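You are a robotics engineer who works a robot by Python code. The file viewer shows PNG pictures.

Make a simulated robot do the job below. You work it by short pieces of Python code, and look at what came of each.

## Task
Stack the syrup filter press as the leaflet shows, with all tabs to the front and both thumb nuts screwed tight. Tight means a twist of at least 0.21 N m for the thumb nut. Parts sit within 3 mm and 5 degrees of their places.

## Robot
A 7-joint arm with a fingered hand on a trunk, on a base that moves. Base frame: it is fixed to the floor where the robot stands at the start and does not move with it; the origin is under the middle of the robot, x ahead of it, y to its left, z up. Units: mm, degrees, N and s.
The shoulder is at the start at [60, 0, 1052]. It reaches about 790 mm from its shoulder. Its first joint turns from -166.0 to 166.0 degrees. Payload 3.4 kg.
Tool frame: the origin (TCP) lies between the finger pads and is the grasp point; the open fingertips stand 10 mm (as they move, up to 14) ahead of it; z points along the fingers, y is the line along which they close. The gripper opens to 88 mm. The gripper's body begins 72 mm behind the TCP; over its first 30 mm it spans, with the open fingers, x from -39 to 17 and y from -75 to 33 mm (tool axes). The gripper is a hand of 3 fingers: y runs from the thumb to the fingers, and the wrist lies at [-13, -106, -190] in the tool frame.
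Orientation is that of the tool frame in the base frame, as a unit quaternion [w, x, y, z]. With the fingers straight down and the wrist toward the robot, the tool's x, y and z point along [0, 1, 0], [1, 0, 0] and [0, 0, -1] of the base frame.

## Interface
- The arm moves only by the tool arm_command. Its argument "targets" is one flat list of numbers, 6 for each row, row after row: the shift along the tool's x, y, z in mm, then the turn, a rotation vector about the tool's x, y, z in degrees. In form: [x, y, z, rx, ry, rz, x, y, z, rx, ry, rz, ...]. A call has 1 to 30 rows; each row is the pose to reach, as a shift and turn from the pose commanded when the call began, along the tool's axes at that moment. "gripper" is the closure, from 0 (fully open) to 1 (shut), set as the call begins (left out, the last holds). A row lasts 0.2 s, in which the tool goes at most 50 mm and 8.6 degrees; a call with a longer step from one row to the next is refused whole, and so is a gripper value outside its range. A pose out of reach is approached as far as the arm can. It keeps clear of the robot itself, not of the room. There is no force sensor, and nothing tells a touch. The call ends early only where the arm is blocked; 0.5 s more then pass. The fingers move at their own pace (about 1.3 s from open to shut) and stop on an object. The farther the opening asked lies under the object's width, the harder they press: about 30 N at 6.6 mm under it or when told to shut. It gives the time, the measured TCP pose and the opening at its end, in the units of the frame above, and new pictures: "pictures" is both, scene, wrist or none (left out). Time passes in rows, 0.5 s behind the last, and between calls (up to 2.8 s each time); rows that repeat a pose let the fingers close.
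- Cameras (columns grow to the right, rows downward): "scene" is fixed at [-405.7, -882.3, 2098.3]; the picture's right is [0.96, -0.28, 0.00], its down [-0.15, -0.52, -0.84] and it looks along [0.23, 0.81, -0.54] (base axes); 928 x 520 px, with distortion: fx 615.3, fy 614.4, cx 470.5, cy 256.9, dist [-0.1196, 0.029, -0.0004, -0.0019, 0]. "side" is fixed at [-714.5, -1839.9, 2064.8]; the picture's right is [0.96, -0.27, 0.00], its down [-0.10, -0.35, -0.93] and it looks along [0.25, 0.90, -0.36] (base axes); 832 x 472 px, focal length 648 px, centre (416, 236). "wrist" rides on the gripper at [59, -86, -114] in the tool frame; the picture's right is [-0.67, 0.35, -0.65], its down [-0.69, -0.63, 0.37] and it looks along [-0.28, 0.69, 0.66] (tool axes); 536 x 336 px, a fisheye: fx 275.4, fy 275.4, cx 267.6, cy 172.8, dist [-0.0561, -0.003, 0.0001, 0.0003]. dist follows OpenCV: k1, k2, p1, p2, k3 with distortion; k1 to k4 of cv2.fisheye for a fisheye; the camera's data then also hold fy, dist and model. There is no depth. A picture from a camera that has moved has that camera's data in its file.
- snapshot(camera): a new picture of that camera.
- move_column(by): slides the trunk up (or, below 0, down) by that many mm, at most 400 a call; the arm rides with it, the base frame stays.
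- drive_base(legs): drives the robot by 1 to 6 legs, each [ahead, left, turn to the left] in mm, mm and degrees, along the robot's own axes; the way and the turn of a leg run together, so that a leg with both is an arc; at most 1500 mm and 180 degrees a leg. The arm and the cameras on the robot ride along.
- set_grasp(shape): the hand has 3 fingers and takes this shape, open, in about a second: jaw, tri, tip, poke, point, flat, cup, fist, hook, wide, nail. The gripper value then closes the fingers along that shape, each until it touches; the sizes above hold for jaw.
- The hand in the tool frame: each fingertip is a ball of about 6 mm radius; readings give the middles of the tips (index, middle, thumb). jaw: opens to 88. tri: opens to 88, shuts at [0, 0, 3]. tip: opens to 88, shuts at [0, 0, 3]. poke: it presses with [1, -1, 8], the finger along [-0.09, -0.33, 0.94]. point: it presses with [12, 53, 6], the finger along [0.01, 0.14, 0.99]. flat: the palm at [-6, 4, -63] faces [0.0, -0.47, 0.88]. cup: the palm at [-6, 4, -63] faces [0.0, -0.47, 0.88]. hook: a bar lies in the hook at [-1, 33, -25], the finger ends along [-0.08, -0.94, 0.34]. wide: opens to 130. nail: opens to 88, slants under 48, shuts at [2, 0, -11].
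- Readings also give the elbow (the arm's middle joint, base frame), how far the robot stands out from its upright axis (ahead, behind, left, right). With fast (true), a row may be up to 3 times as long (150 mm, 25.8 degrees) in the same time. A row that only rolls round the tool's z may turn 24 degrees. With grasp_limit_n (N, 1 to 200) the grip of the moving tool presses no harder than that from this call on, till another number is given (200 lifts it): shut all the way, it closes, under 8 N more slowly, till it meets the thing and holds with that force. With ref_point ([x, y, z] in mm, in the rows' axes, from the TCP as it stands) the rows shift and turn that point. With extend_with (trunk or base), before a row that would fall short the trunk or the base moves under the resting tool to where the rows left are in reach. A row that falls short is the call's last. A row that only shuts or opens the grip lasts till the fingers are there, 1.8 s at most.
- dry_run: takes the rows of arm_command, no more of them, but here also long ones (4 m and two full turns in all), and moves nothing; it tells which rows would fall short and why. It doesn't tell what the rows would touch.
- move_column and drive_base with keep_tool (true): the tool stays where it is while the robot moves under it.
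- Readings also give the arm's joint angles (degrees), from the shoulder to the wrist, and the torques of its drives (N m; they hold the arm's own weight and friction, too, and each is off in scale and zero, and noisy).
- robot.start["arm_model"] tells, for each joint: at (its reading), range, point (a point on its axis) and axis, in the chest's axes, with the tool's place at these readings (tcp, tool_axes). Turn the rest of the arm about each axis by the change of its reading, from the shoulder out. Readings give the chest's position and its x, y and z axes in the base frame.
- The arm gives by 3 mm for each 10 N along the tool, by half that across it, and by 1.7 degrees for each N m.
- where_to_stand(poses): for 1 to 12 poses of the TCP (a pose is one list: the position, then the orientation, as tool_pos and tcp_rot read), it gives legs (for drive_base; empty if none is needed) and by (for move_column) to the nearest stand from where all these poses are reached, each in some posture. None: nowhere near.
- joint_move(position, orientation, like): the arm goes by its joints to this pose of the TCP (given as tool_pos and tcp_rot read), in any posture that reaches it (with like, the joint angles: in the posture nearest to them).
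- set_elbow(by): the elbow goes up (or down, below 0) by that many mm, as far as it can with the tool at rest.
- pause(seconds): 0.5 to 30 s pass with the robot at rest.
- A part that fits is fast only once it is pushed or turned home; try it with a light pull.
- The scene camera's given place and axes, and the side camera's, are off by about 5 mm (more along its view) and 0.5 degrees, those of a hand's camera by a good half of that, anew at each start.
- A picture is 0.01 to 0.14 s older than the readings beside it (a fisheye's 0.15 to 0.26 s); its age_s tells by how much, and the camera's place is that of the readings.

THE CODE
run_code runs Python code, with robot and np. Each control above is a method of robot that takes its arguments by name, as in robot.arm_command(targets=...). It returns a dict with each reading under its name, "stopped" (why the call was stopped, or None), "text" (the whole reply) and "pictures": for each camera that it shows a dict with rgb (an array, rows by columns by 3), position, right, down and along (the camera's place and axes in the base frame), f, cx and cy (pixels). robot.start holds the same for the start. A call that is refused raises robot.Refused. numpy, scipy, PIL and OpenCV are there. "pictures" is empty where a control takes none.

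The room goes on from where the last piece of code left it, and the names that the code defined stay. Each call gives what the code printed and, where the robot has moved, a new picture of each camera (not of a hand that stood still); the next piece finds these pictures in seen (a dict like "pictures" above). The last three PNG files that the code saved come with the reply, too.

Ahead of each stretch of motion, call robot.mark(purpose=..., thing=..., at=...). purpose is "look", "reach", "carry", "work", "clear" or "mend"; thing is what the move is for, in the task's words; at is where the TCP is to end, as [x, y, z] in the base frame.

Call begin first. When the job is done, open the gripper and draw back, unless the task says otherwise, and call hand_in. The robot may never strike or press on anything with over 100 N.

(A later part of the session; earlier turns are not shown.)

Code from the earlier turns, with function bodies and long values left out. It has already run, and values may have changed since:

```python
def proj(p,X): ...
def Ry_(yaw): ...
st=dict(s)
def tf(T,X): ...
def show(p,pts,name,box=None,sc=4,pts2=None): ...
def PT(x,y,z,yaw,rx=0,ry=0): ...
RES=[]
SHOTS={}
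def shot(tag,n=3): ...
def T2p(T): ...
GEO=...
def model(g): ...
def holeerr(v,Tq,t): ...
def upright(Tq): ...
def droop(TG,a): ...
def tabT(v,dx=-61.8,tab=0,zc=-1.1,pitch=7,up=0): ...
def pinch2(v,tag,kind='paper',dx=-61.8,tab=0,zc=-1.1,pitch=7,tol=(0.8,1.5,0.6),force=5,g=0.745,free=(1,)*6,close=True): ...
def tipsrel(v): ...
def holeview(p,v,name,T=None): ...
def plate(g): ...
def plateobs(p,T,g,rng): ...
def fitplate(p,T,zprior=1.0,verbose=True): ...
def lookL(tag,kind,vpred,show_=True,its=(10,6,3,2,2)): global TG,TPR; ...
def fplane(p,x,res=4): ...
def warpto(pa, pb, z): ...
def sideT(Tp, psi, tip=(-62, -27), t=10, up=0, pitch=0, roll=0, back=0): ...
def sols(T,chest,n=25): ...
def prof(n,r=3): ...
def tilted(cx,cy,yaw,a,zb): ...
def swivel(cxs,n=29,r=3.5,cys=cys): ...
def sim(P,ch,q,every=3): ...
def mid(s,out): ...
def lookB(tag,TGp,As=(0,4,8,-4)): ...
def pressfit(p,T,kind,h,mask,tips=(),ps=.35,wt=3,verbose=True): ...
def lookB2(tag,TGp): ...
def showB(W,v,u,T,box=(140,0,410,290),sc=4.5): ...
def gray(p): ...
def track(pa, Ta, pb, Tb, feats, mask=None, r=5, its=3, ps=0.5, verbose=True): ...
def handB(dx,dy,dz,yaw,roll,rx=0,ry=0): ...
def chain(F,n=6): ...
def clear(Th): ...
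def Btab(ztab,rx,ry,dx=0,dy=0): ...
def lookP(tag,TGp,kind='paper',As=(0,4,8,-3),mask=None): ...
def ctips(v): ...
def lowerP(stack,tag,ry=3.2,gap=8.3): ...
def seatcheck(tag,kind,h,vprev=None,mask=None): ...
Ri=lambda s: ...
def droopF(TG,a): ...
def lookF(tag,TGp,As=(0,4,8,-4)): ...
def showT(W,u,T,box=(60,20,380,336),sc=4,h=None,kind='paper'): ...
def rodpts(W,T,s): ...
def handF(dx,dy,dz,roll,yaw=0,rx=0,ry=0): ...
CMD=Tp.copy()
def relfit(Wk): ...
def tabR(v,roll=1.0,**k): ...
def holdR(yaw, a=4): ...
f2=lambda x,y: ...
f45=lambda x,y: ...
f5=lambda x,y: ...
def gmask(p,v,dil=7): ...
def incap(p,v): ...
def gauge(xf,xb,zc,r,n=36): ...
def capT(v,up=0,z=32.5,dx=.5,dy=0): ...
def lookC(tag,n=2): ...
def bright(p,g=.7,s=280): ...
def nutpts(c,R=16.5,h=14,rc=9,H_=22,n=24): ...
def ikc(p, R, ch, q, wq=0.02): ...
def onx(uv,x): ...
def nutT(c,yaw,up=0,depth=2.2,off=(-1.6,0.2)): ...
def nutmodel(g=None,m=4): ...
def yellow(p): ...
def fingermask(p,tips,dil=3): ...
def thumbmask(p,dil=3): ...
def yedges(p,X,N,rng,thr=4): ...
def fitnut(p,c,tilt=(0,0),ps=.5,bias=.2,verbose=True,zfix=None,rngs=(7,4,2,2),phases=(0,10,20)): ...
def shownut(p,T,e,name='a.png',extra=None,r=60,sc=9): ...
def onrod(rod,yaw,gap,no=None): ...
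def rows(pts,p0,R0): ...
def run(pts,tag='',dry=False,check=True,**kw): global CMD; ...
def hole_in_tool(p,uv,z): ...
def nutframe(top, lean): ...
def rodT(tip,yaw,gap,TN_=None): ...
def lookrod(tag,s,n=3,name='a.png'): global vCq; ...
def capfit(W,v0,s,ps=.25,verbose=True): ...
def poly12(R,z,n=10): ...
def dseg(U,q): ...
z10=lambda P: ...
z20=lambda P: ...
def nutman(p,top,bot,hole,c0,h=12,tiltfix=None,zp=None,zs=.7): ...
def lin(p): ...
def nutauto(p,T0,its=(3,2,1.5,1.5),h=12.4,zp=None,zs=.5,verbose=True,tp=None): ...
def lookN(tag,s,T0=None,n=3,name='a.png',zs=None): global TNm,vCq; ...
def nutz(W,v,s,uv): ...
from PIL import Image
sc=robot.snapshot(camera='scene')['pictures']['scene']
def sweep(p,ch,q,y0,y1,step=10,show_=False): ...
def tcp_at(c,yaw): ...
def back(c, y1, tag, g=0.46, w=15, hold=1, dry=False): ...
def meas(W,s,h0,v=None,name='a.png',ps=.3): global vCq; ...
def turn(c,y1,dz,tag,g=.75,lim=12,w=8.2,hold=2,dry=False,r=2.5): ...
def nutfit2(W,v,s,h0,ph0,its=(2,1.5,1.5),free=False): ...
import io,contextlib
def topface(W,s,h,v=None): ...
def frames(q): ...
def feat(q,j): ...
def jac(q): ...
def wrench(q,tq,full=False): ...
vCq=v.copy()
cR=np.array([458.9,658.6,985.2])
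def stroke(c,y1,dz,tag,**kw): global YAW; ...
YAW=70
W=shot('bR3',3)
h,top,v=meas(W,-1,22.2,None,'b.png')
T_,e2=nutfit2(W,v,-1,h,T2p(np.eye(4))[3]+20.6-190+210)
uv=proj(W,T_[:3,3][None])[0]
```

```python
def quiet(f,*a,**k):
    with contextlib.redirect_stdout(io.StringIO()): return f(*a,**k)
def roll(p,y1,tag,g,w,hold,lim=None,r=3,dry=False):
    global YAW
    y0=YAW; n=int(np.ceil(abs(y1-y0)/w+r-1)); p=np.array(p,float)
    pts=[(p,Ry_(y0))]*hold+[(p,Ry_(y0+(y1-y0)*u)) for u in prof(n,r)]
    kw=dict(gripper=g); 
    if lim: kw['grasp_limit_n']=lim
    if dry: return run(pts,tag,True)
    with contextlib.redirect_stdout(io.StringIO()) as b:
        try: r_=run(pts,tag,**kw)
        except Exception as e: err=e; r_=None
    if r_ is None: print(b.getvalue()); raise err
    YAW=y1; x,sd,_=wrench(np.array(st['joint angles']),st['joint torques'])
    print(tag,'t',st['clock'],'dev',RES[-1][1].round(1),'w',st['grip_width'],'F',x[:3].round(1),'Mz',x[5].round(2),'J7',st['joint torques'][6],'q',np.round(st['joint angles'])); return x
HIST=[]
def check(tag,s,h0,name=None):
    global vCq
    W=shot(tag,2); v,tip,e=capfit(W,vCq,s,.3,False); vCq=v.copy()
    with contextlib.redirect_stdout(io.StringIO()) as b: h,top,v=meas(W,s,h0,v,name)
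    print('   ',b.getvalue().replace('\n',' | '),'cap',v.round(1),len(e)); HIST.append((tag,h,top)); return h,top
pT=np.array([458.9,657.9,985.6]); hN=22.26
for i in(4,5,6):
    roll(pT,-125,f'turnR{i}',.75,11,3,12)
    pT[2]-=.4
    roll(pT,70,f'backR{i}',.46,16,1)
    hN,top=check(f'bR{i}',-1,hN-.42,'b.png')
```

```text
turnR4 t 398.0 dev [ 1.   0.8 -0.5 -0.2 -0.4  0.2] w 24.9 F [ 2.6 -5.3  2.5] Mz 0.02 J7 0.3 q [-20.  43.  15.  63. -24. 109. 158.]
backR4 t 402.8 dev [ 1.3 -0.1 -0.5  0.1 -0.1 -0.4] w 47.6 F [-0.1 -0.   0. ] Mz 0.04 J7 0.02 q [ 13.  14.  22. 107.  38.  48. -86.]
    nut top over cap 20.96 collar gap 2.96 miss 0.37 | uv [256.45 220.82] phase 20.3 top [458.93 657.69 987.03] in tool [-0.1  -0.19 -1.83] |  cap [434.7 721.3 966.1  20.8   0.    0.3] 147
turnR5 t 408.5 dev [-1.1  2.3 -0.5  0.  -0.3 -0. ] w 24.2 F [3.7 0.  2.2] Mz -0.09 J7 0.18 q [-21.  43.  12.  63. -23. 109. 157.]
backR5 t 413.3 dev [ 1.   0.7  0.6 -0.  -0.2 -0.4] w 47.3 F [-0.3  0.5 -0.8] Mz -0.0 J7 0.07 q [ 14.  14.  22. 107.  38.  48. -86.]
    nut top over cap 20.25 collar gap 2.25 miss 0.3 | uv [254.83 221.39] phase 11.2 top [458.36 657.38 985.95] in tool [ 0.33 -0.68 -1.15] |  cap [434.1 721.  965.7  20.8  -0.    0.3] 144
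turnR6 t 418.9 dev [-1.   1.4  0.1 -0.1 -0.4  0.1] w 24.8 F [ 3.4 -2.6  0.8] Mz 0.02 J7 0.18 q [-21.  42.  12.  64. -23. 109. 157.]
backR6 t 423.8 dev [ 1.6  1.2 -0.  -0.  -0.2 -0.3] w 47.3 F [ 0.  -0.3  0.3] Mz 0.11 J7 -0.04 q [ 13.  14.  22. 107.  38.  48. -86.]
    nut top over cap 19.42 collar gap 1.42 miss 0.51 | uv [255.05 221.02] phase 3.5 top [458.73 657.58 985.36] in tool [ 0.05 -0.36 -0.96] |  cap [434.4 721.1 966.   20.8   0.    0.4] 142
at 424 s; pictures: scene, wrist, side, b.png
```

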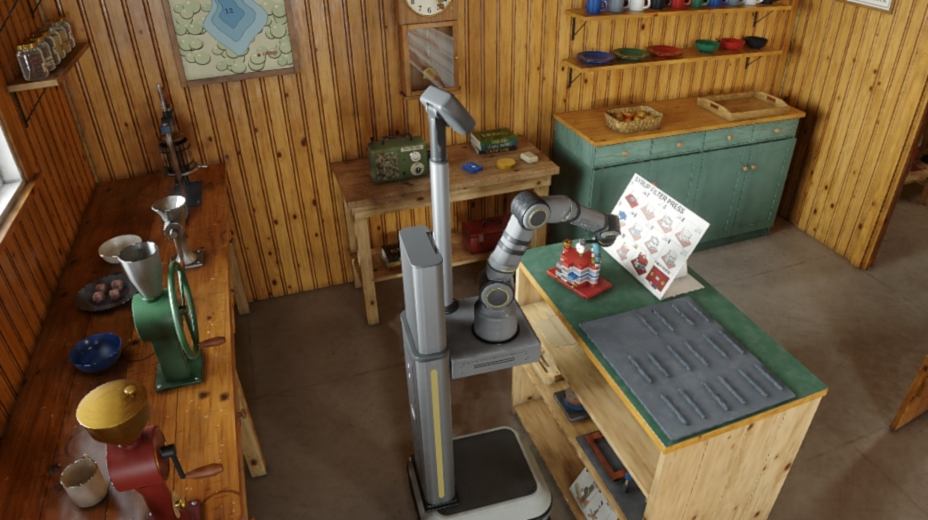

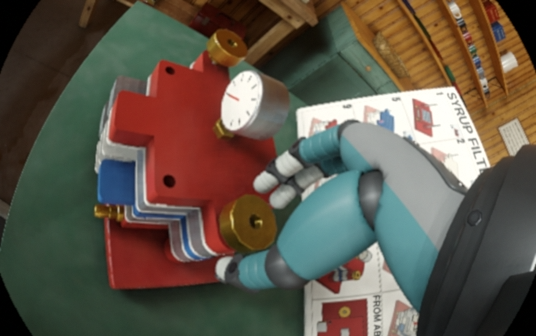

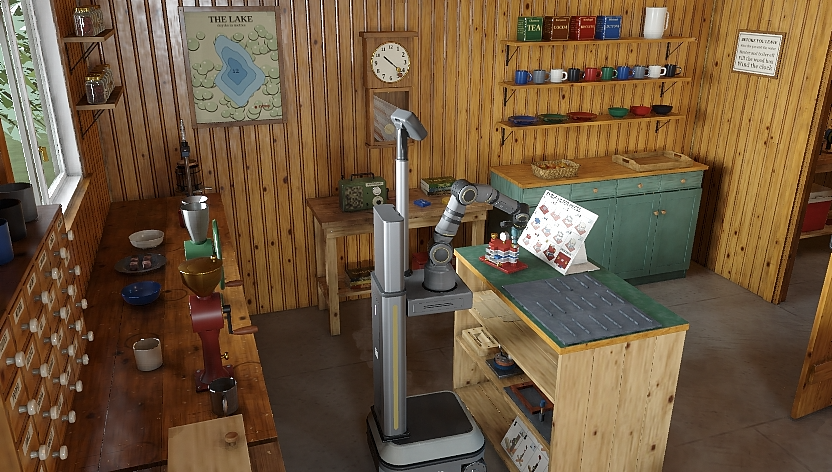

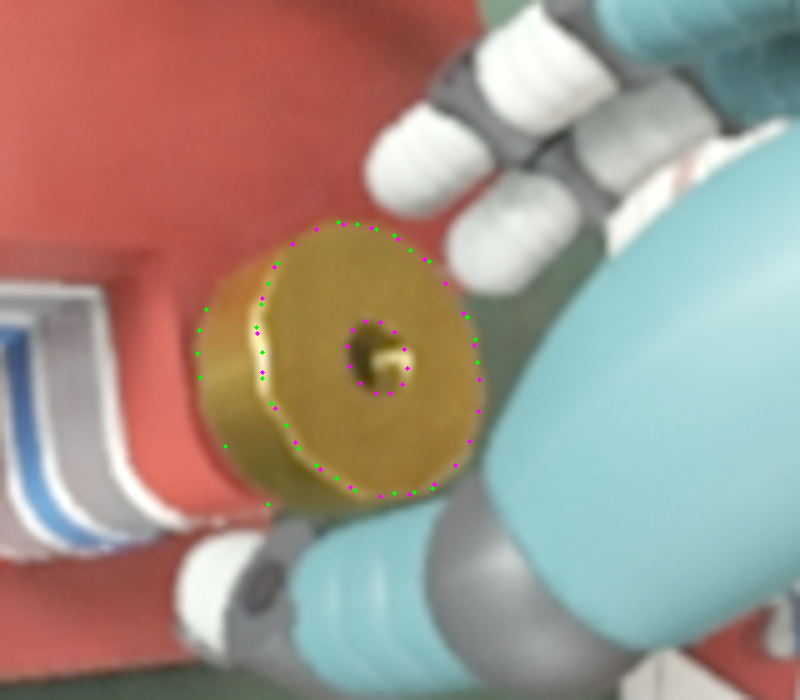

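```python
pT=np.array([458.5,657.9,982.3])
roll(pT,-125,'turnR7',.75,11,3,12)
pT[2]-=.7
roll(pT,70,'backR7',.46,16,1)
hN,top=check('bR7',-1,hN-.8,'b.png')
sc2=robot.snapshot(camera='scene')['pictures']['scene']
a=np.concatenate([np.array(Image.fromarray(x['rgb']).crop((540,225,630,310)).resize((720,680),Image.BICUBIC)) for x in(sc,sc2)],1); a[::40]//=2; a[:,::40]//=2; Image.fromarray(a).save('a.png')
```

```text
turnR7 t 429.6 dev [ 1.1  0.5 -0.6 -0.1 -0.1 -0. ] w 25.6 F [-0.7  0.7  1.7] Mz 0.02 J7 -0.02 q [-21.  43.  12.  63. -23. 109. 157.]
backR7 t 434.4 dev [ 0.6  0.5 -1.3 -0.1 -0.1 -0.3] w 46.5 F [-0.4 -0.2  0.1] Mz 0.09 J7 -0.05 q [ 15.  14.  24. 108.  38.  47. -86.]
    nut top over cap 19.05 collar gap 1.05 miss 0.49 | uv [259.15 219.75] phase 20.7 top [459.2  658.05 984.95] in tool [-0.61  0.38 -3.35] |  cap [434.9 721.7 966.   20.8   0.1   0.2] 137
at 434 s; pictures: scene, wrist, side, b.png, a.png
```

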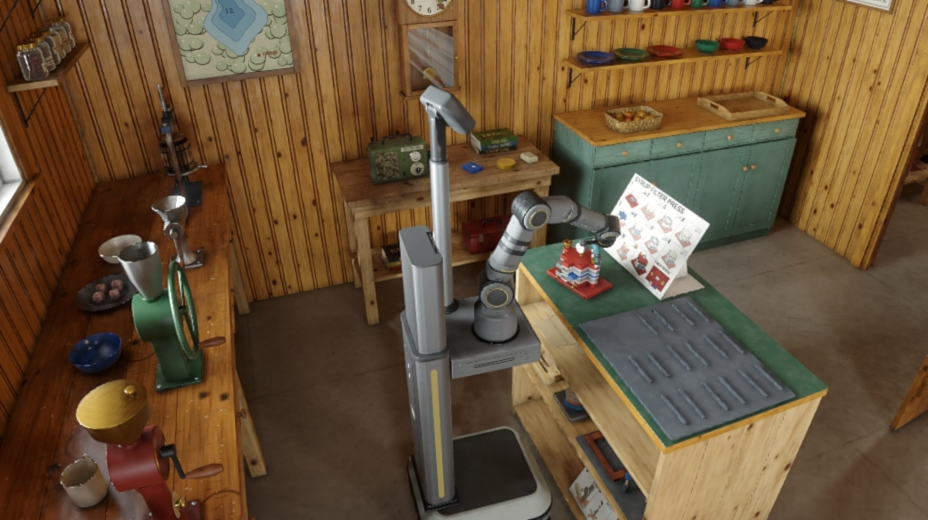

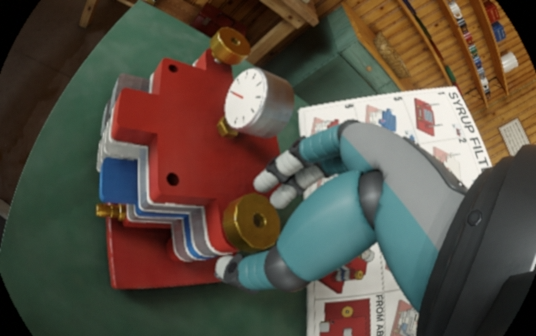

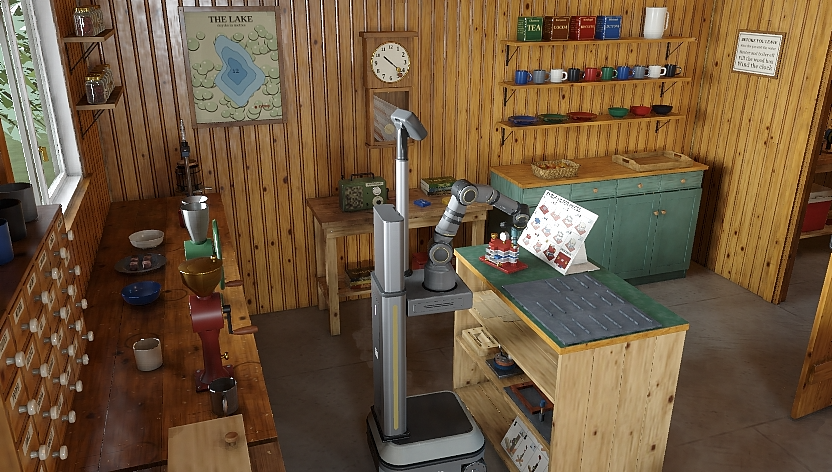

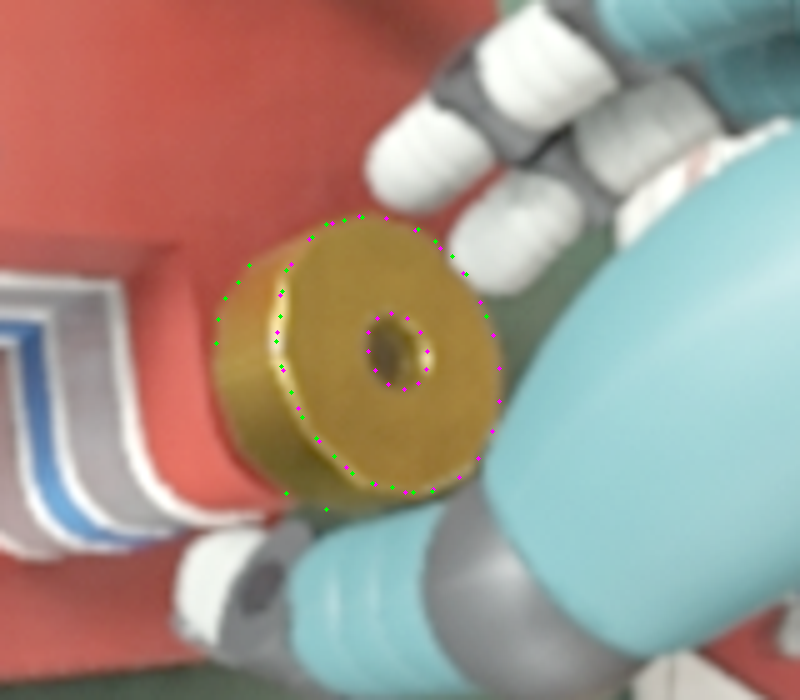

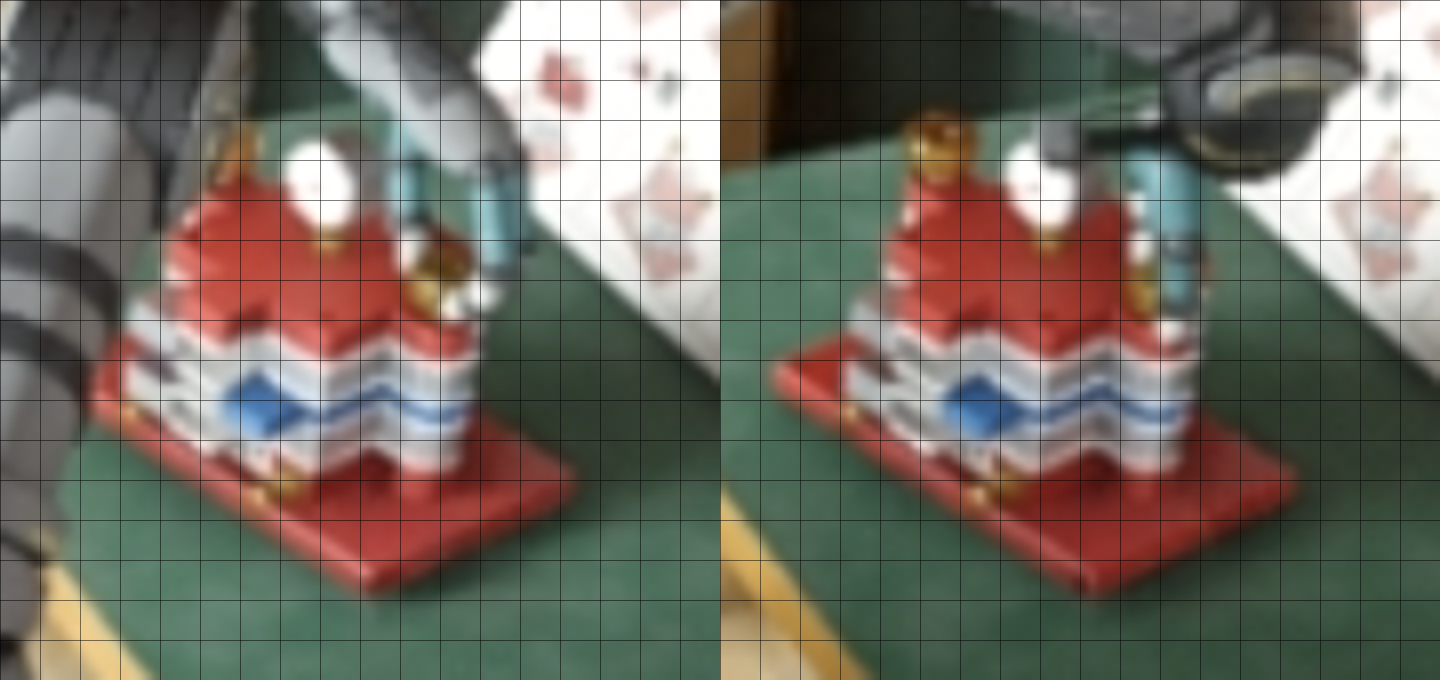

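```python
pT=np.array([458.6,657.9,981.8])
x=roll(pT,-35,'turnR8a',.76,10,3,14,r=2); print(st['fingertips'])
if x[5]>-.2:
    x=roll(pT,-125,'turnR8b',.76,10,0,14,r=2); print(st['fingertips'])
W=shot('tR8',2); show(bright(W,.6,290),None,'a.png',(180,150,340,290),5)
```

```text
turnR8a t 438.5 dev [-1.9  1.5  0.5  0.3 -0.1  0. ] w 26.1 F [1.7 0.5 1.8] Mz -0.07 J7 0.12 q [-14.  10.  20. 112. -49.  54.  96.]
[[4.2, 18.1, 2.5], [-10.4, 18.6, 2.3], [1.4, -18.6, 1.5]]
turnR8b t 441.0 dev [ 0.1  2.3 -0.5 -0.1 -0.1 -0.4] w 25.2 F [-1.6 -2.9  0.8] Mz -0.06 J7 0.12 q [-21.  43.  12.  63. -23. 109. 157.]
[[6.4, 18.2, 3.5], [-9.2, 16.9, 1.8], [-1.1, -19.0, 1.6]]
at 441 s; pictures: scene, wrist, side, a.png
```

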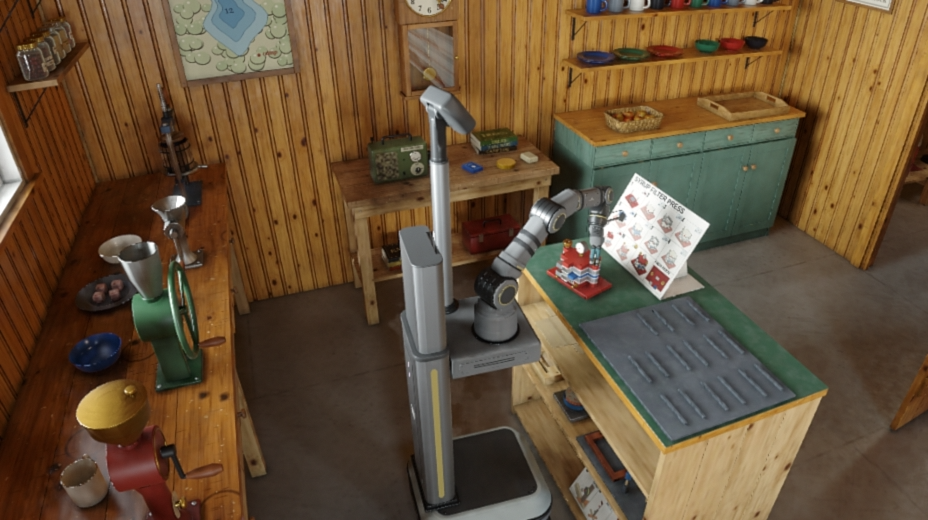

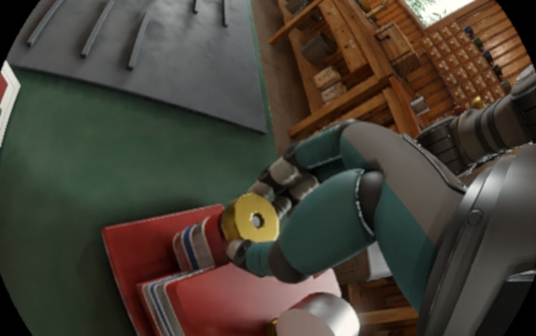

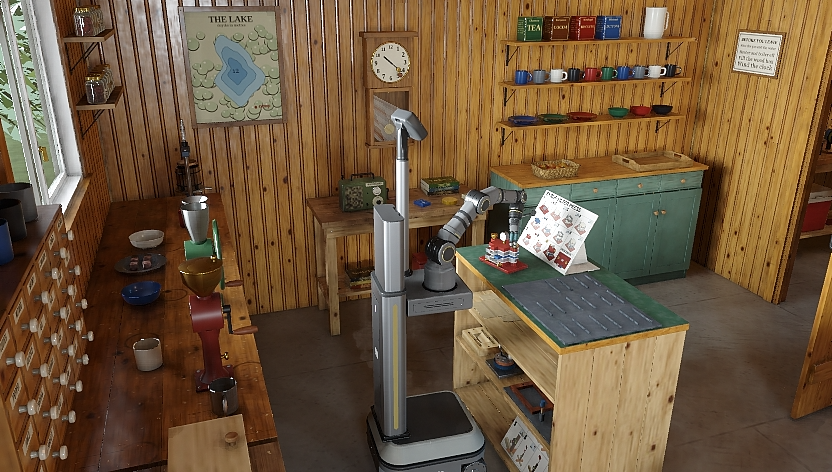

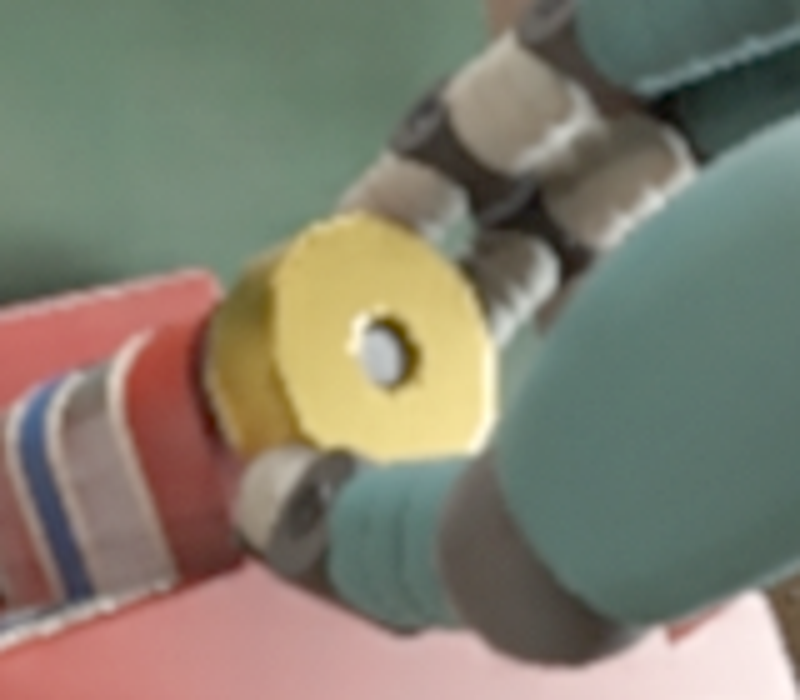

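```python
pT[2]=981.3
roll(pT,70,'backR8',.46,16,1)
hN,top=check('bR8',-1,18.3,'b.png')
```

```text
backR8 t 445.8 dev [ 0.7  0.2 -0.7  0.1 -0.2 -0.3] w 46.8 F [-0.5 -0.4  0.7] Mz 0.06 J7 -0.02 q [ 14.  14.  23. 108.  38.  48. -86.]
    nut top over cap 18.55 collar gap 0.55 miss 0.37 | uv [258.46 221.14] phase 7.4 top [459.38 657.55 983.99] in tool [-0.85 -0.06 -2.69] |  cap [435.7 721.4 965.5  20.3   0.1   0.2] 135
at 446 s; pictures: scene, wrist, side, b.png
```

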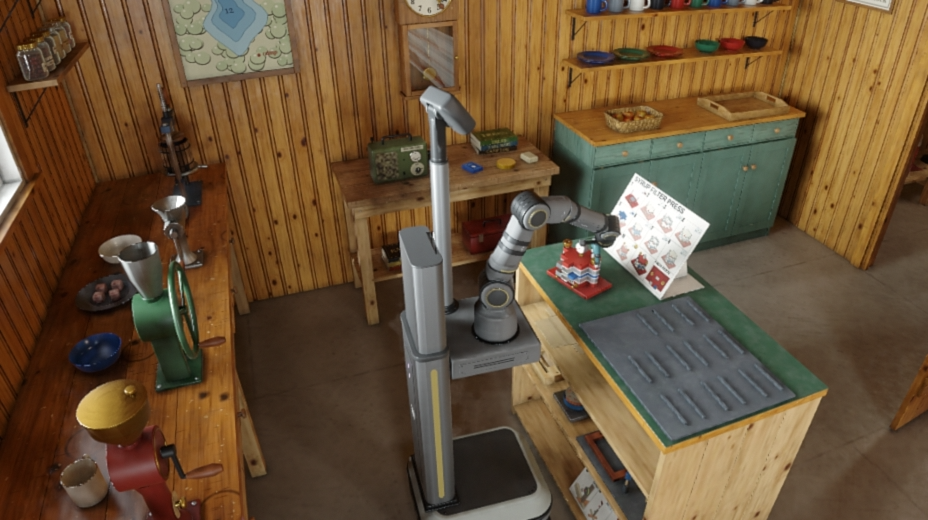

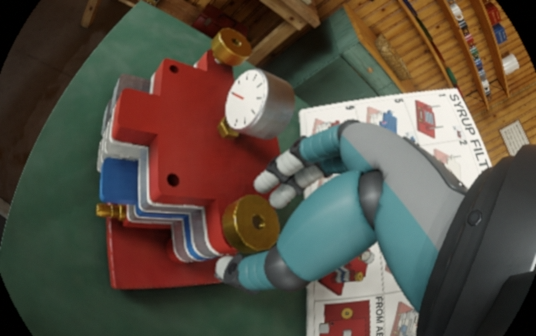

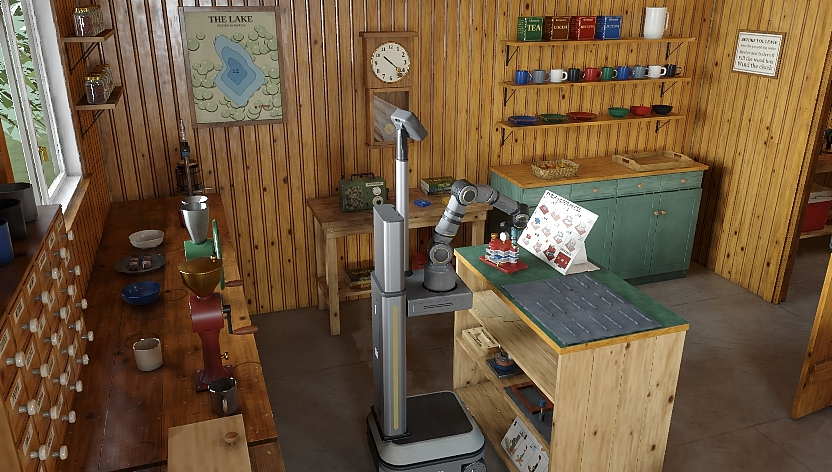

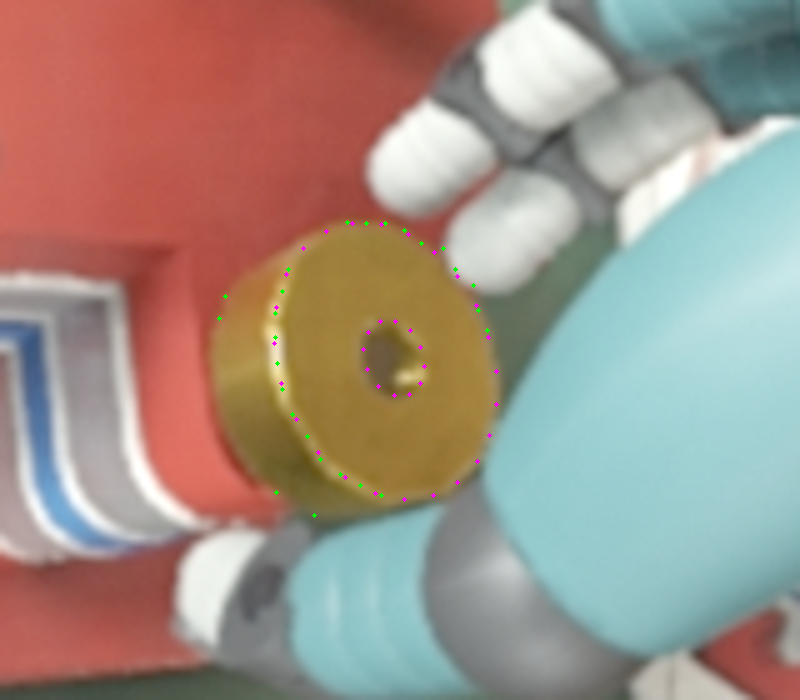

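```python
pT=np.array([458.8,657.7,981.0])
x=roll(pT,5,'turnR9a',.77,10,3,16,r=2); print(st['fingertips'])
for y_,t_ in((-60,'b'),(-125,'c')):
    if x[5]<-.2: break
    x=roll(pT,y_,'turnR9'+t_,.77,10,0,16,r=2); print(st['fingertips'])
W=shot('tR9',2); show(bright(W,.6,290),None,'a.png',(180,150,340,290),5)
```

```text
turnR9a t 449.3 dev [-0.6 -0.5  0.7 -0.2 -0.   0.1] w 23.6 F [ 3.1 -0.4 -0.6] Mz -0.1 J7 0.1 q [ -5.   2.  18. 122. -28.  24.  40.]
[[4.5, 18.6, 3.4], [-8.4, 17.7, 2.7], [1.3, -18.1, 2.7]]
turnR9b t 451.5 dev [-0.7  0.1  0.9 -0.1 -0.  -0.1] w 24.1 F [ 1.5 -2.5 -0.7] Mz -0.05 J7 0.08 q [-20.  20.  18. 100. -45.  73. 114.]
[[4.5, 18.6, 3.4], [-8.7, 16.0, 4.1], [0.5, -17.4, 2.0]]
turnR9c t 453.9 dev [-1.1 -0.2 -0.5 -0.2  0.2 -0. ] w 20.4 F [ 0.8 -2.8 -1.3] Mz 0.02 J7 0.1 q [-22.  43.  12.  63. -23. 109. 156.]
[[4.3, 16.2, 3.0], [-8.7, 16.0, 4.1], [-0.2, -18.0, 2.8]]
at 454 s; pictures: scene, wrist, side, a.png
```

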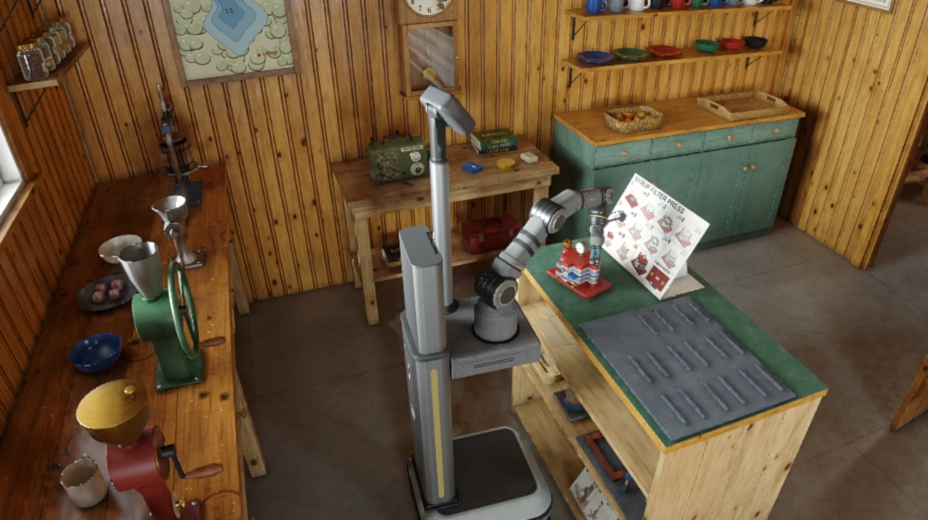

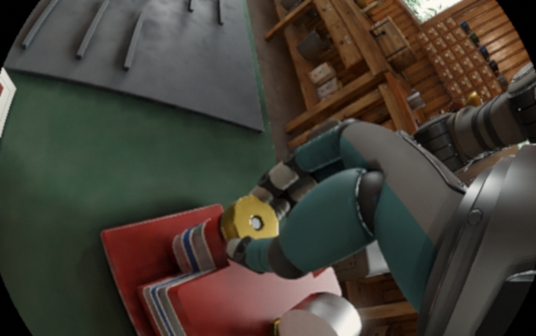

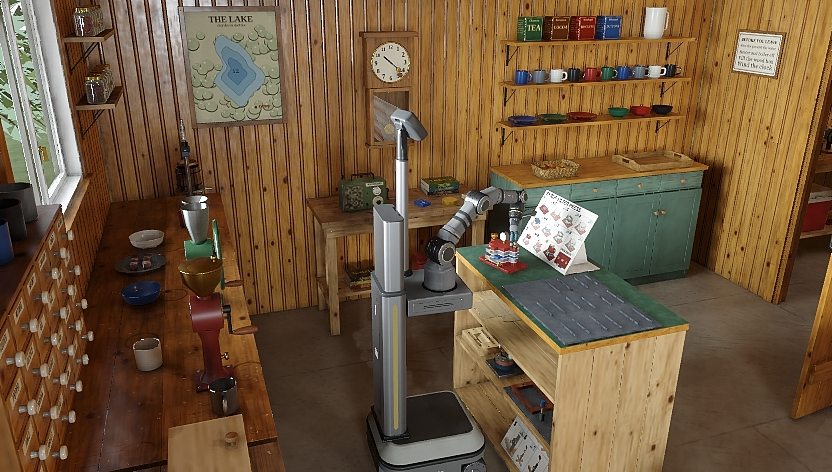

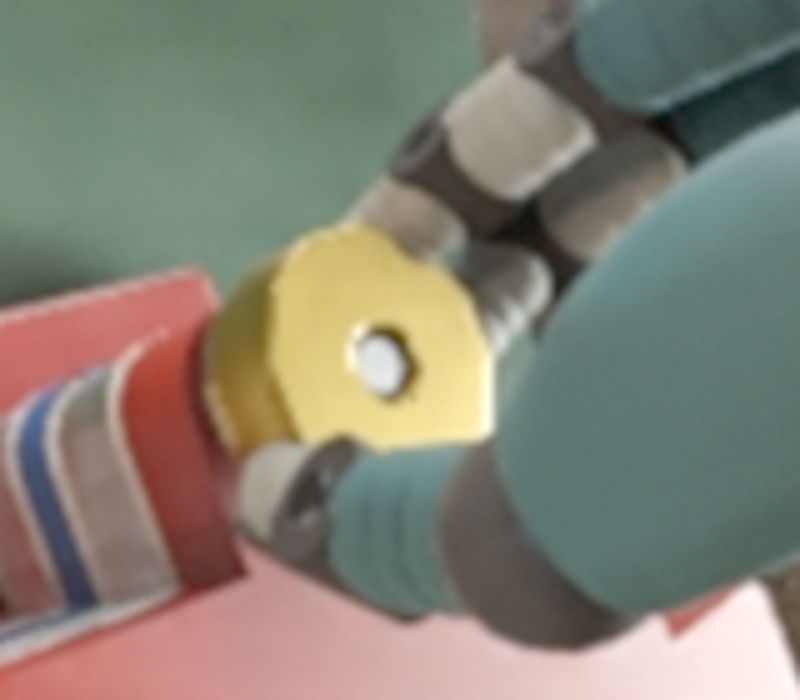

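```python
pT[2]=980.2
roll(pT,70,'backR9',.46,16,2)
hN,top=check('bR9',-1,17.8,'b.png')
```

```text
backR9 t 462.0 dev [-1.5 -1.5 -0.4  0.1 -0.1 -0. ] w 47.3 F [-0.3 -0.3  0.1] Mz 0.05 J7 0.0 q [ 15.  14.  23. 108.  38.  48. -86.]
    nut top over cap 19.66 collar gap 1.66 miss 0.55 | uv [260.03 219.6 ] phase 26.8 top [459.16 657.4  984.83] in tool [-0.44 -0.16 -4.63] |  cap [435.6 721.5 966.   20.2   0.7   0.1] 134
at 462 s; pictures: scene, wrist, side, b.png
```

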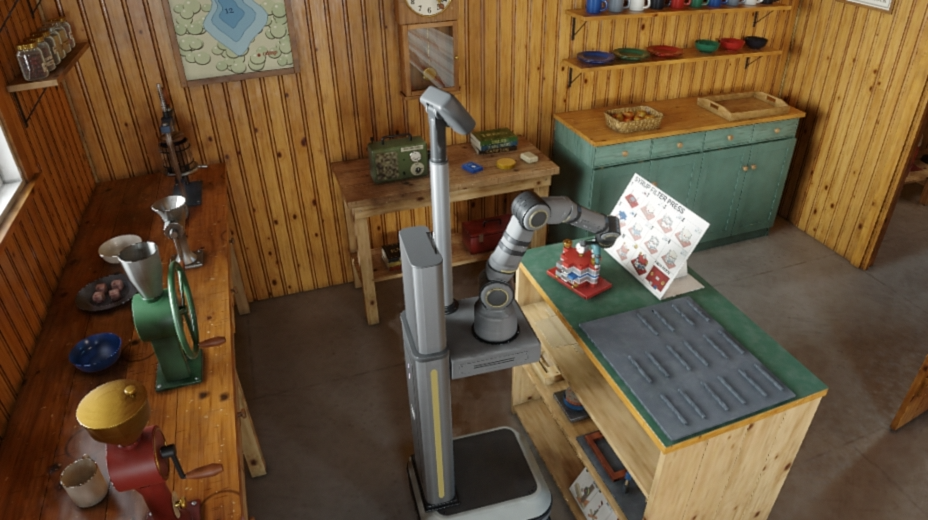

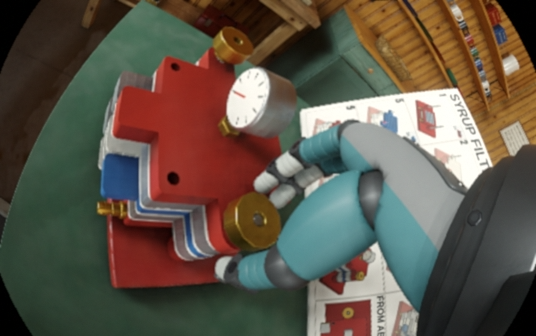

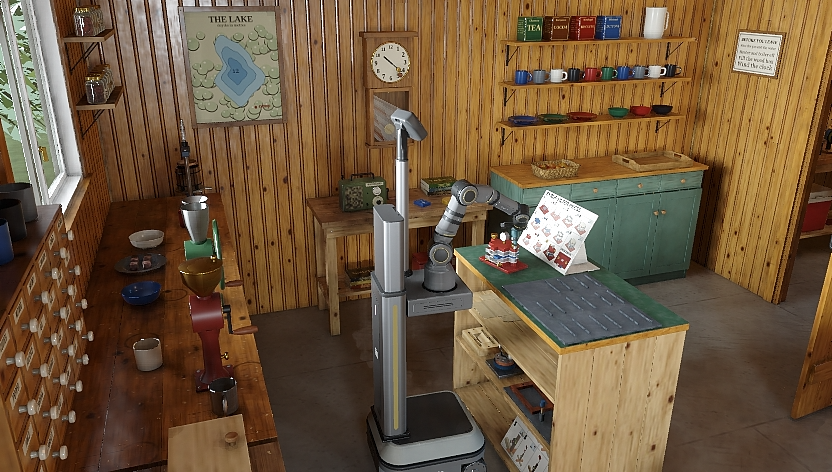

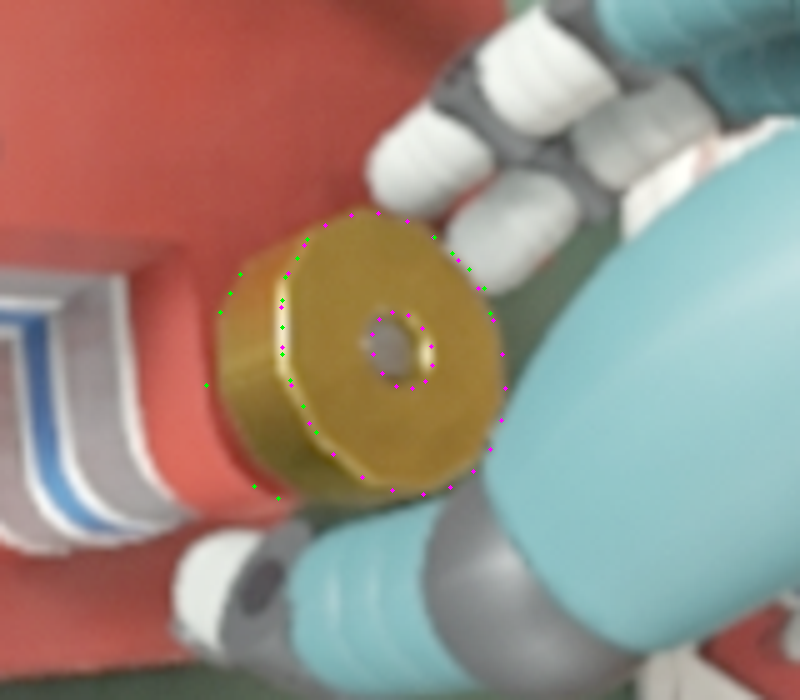

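```python
W9=shot('bR9',6)
def crop(W,box,sc_): return np.array(Image.fromarray(bright(W,.6,290)['rgb']).crop(box).resize((int((box[2]-box[0])*sc_),int((box[3]-box[1])*sc_)),Image.BICUBIC))
Image.fromarray(np.concatenate([crop(SHOTS[t],(90,150,290,295),4.5) for t in('bR8','bR9')],1)).save('a.png')
Image.fromarray(np.concatenate([crop(SHOTS[t],(90,20,290,165),4.5) for t in('bR8','bR9')],1)).save('b.png')
v,tip,e=capfit(W9,vCq,-1,1.); print(GEO.keys()); print(GEO['cap'])
X0,N0,G,bot=model(GEO['cap']); show(bright(W9,.6,290),proj(W9,tf(PT(*v),X0)),'c.png',(90,20,310,295),4,e)
```

```text
cap [435.62 721.46 965.67  20.23   0.55   0.08   1.09] n 134 mad 0.12 tip [459.22 657.48 980.31]
dict_keys(['frame', 'paper', 'blue', 'cap', 'ptop'])
{'t': np.float64(15.857959571790115), 'tab': 0, 'tw': np.float64(14.030942852455299), 'tl': np.float64(25.859676047826422), 'e': np.float64(13.183531478200155), 'hr': np.float64(4.479483278111272), 'pr': np.float64(3.7339327911334568)}
at 465 s; pictures: a.png, b.png, c.png
```

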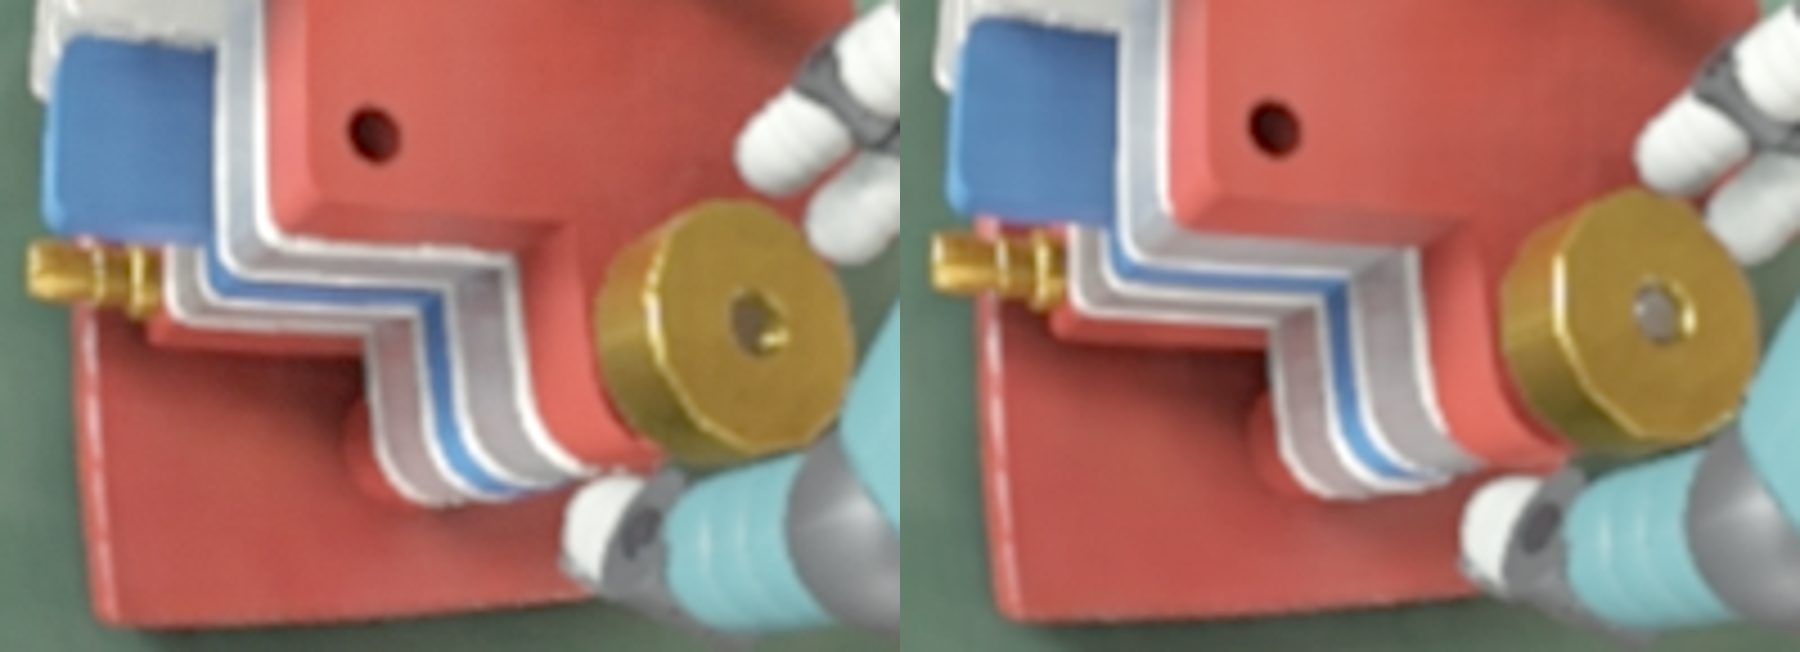

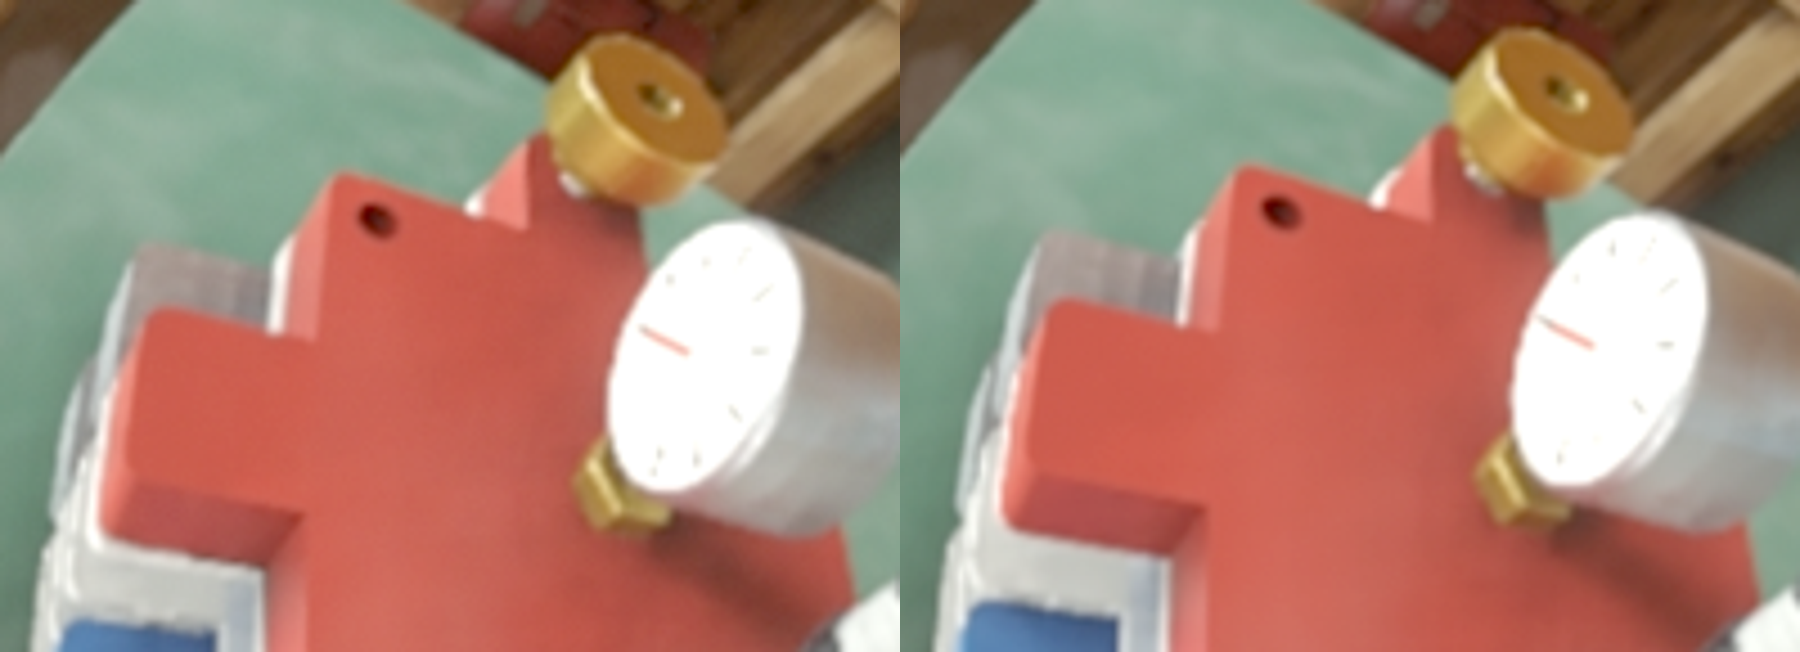

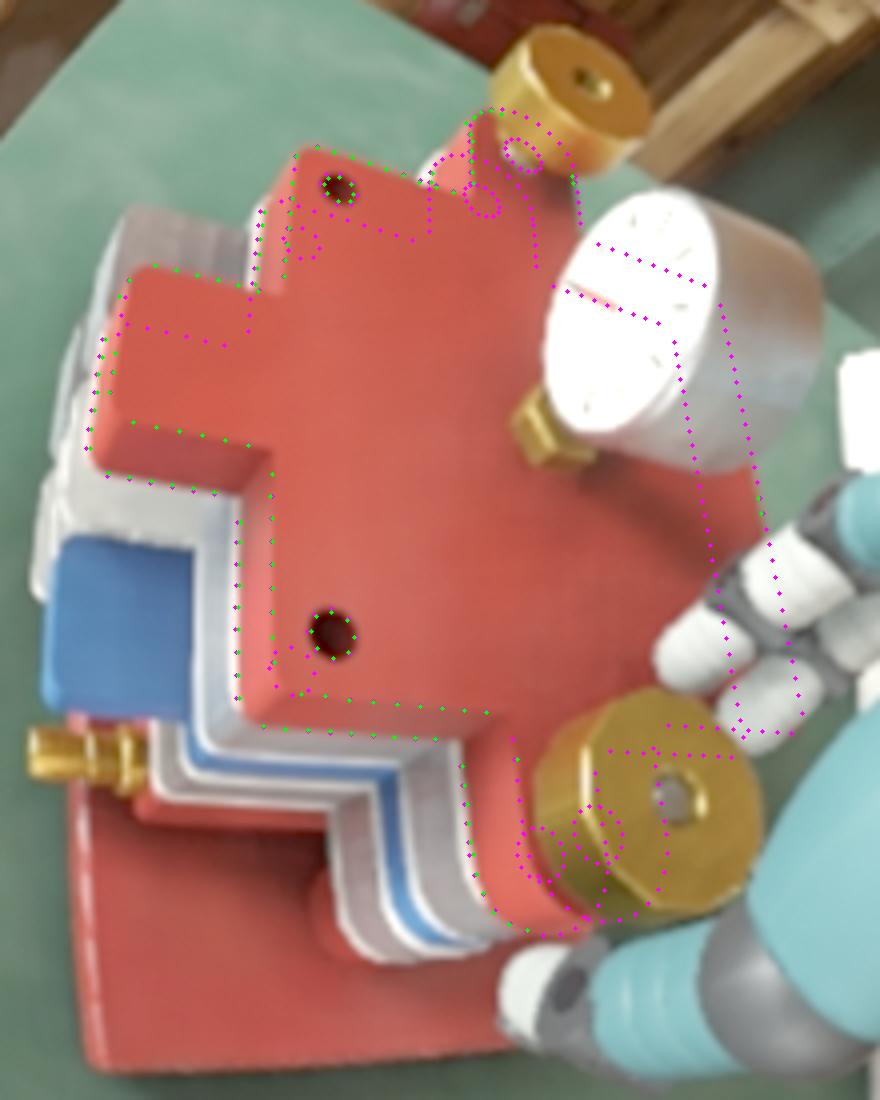

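```python
pT=np.array([458.9,657.9,981.0])
x=roll(pT,25,'turnR10a',.76,9,3,16,r=2); print(st['fingertips'])
for y_,t_ in((-20,'b'),(-65,'c')):
    if x[5]<-.2: break
    x=roll(pT,y_,'turnR10'+t_,.76,9,0,16,r=2); print(st['fingertips'])
W=shot('tR10',2); show(bright(W,.6,290),None,'a.png',(180,150,340,290),5)
```

```text
turnR10a t 471.1 dev [ 0.3  0.7  0.1 -0.1 -0.4 -0.3] w 21.3 F [-0.2  2.7 -0.8] Mz -0.07 J7 0.17 q [  3.   2.  20. 121.  13.  20. -19.]
[[4.1, 16.1, 3.2], [-9.5, 15.2, 2.6], [-1.8, -17.6, 2.6]]
turnR10b t 473.0 dev [-1.5  0.   0.6 -0.3 -0.  -0.1] w 19.7 F [ 0.5  0.4 -1.2] Mz -0.04 J7 0.06 q [-11.   6.  19. 117. -47.  42.  82.]
[[5.7, 16.4, 4.1], [-10.2, 16.0, 3.1], [-0.7, -16.7, 2.4]]
turnR10c t 475.4 dev [ 0.4  0.2  1.5  0.2 -0.3 -0. ] w 19.3 F [ 2.9 -0.8 -1.7] Mz 0.03 J7 0.07 q [-20.  22.  17.  97. -44.  76. 118.]
[[4.5, 16.3, 2.9], [-10.2, 16.0, 3.1], [-1.4, -18.2, 2.9]]
at 476 s; pictures: scene, wrist, side, a.png
```

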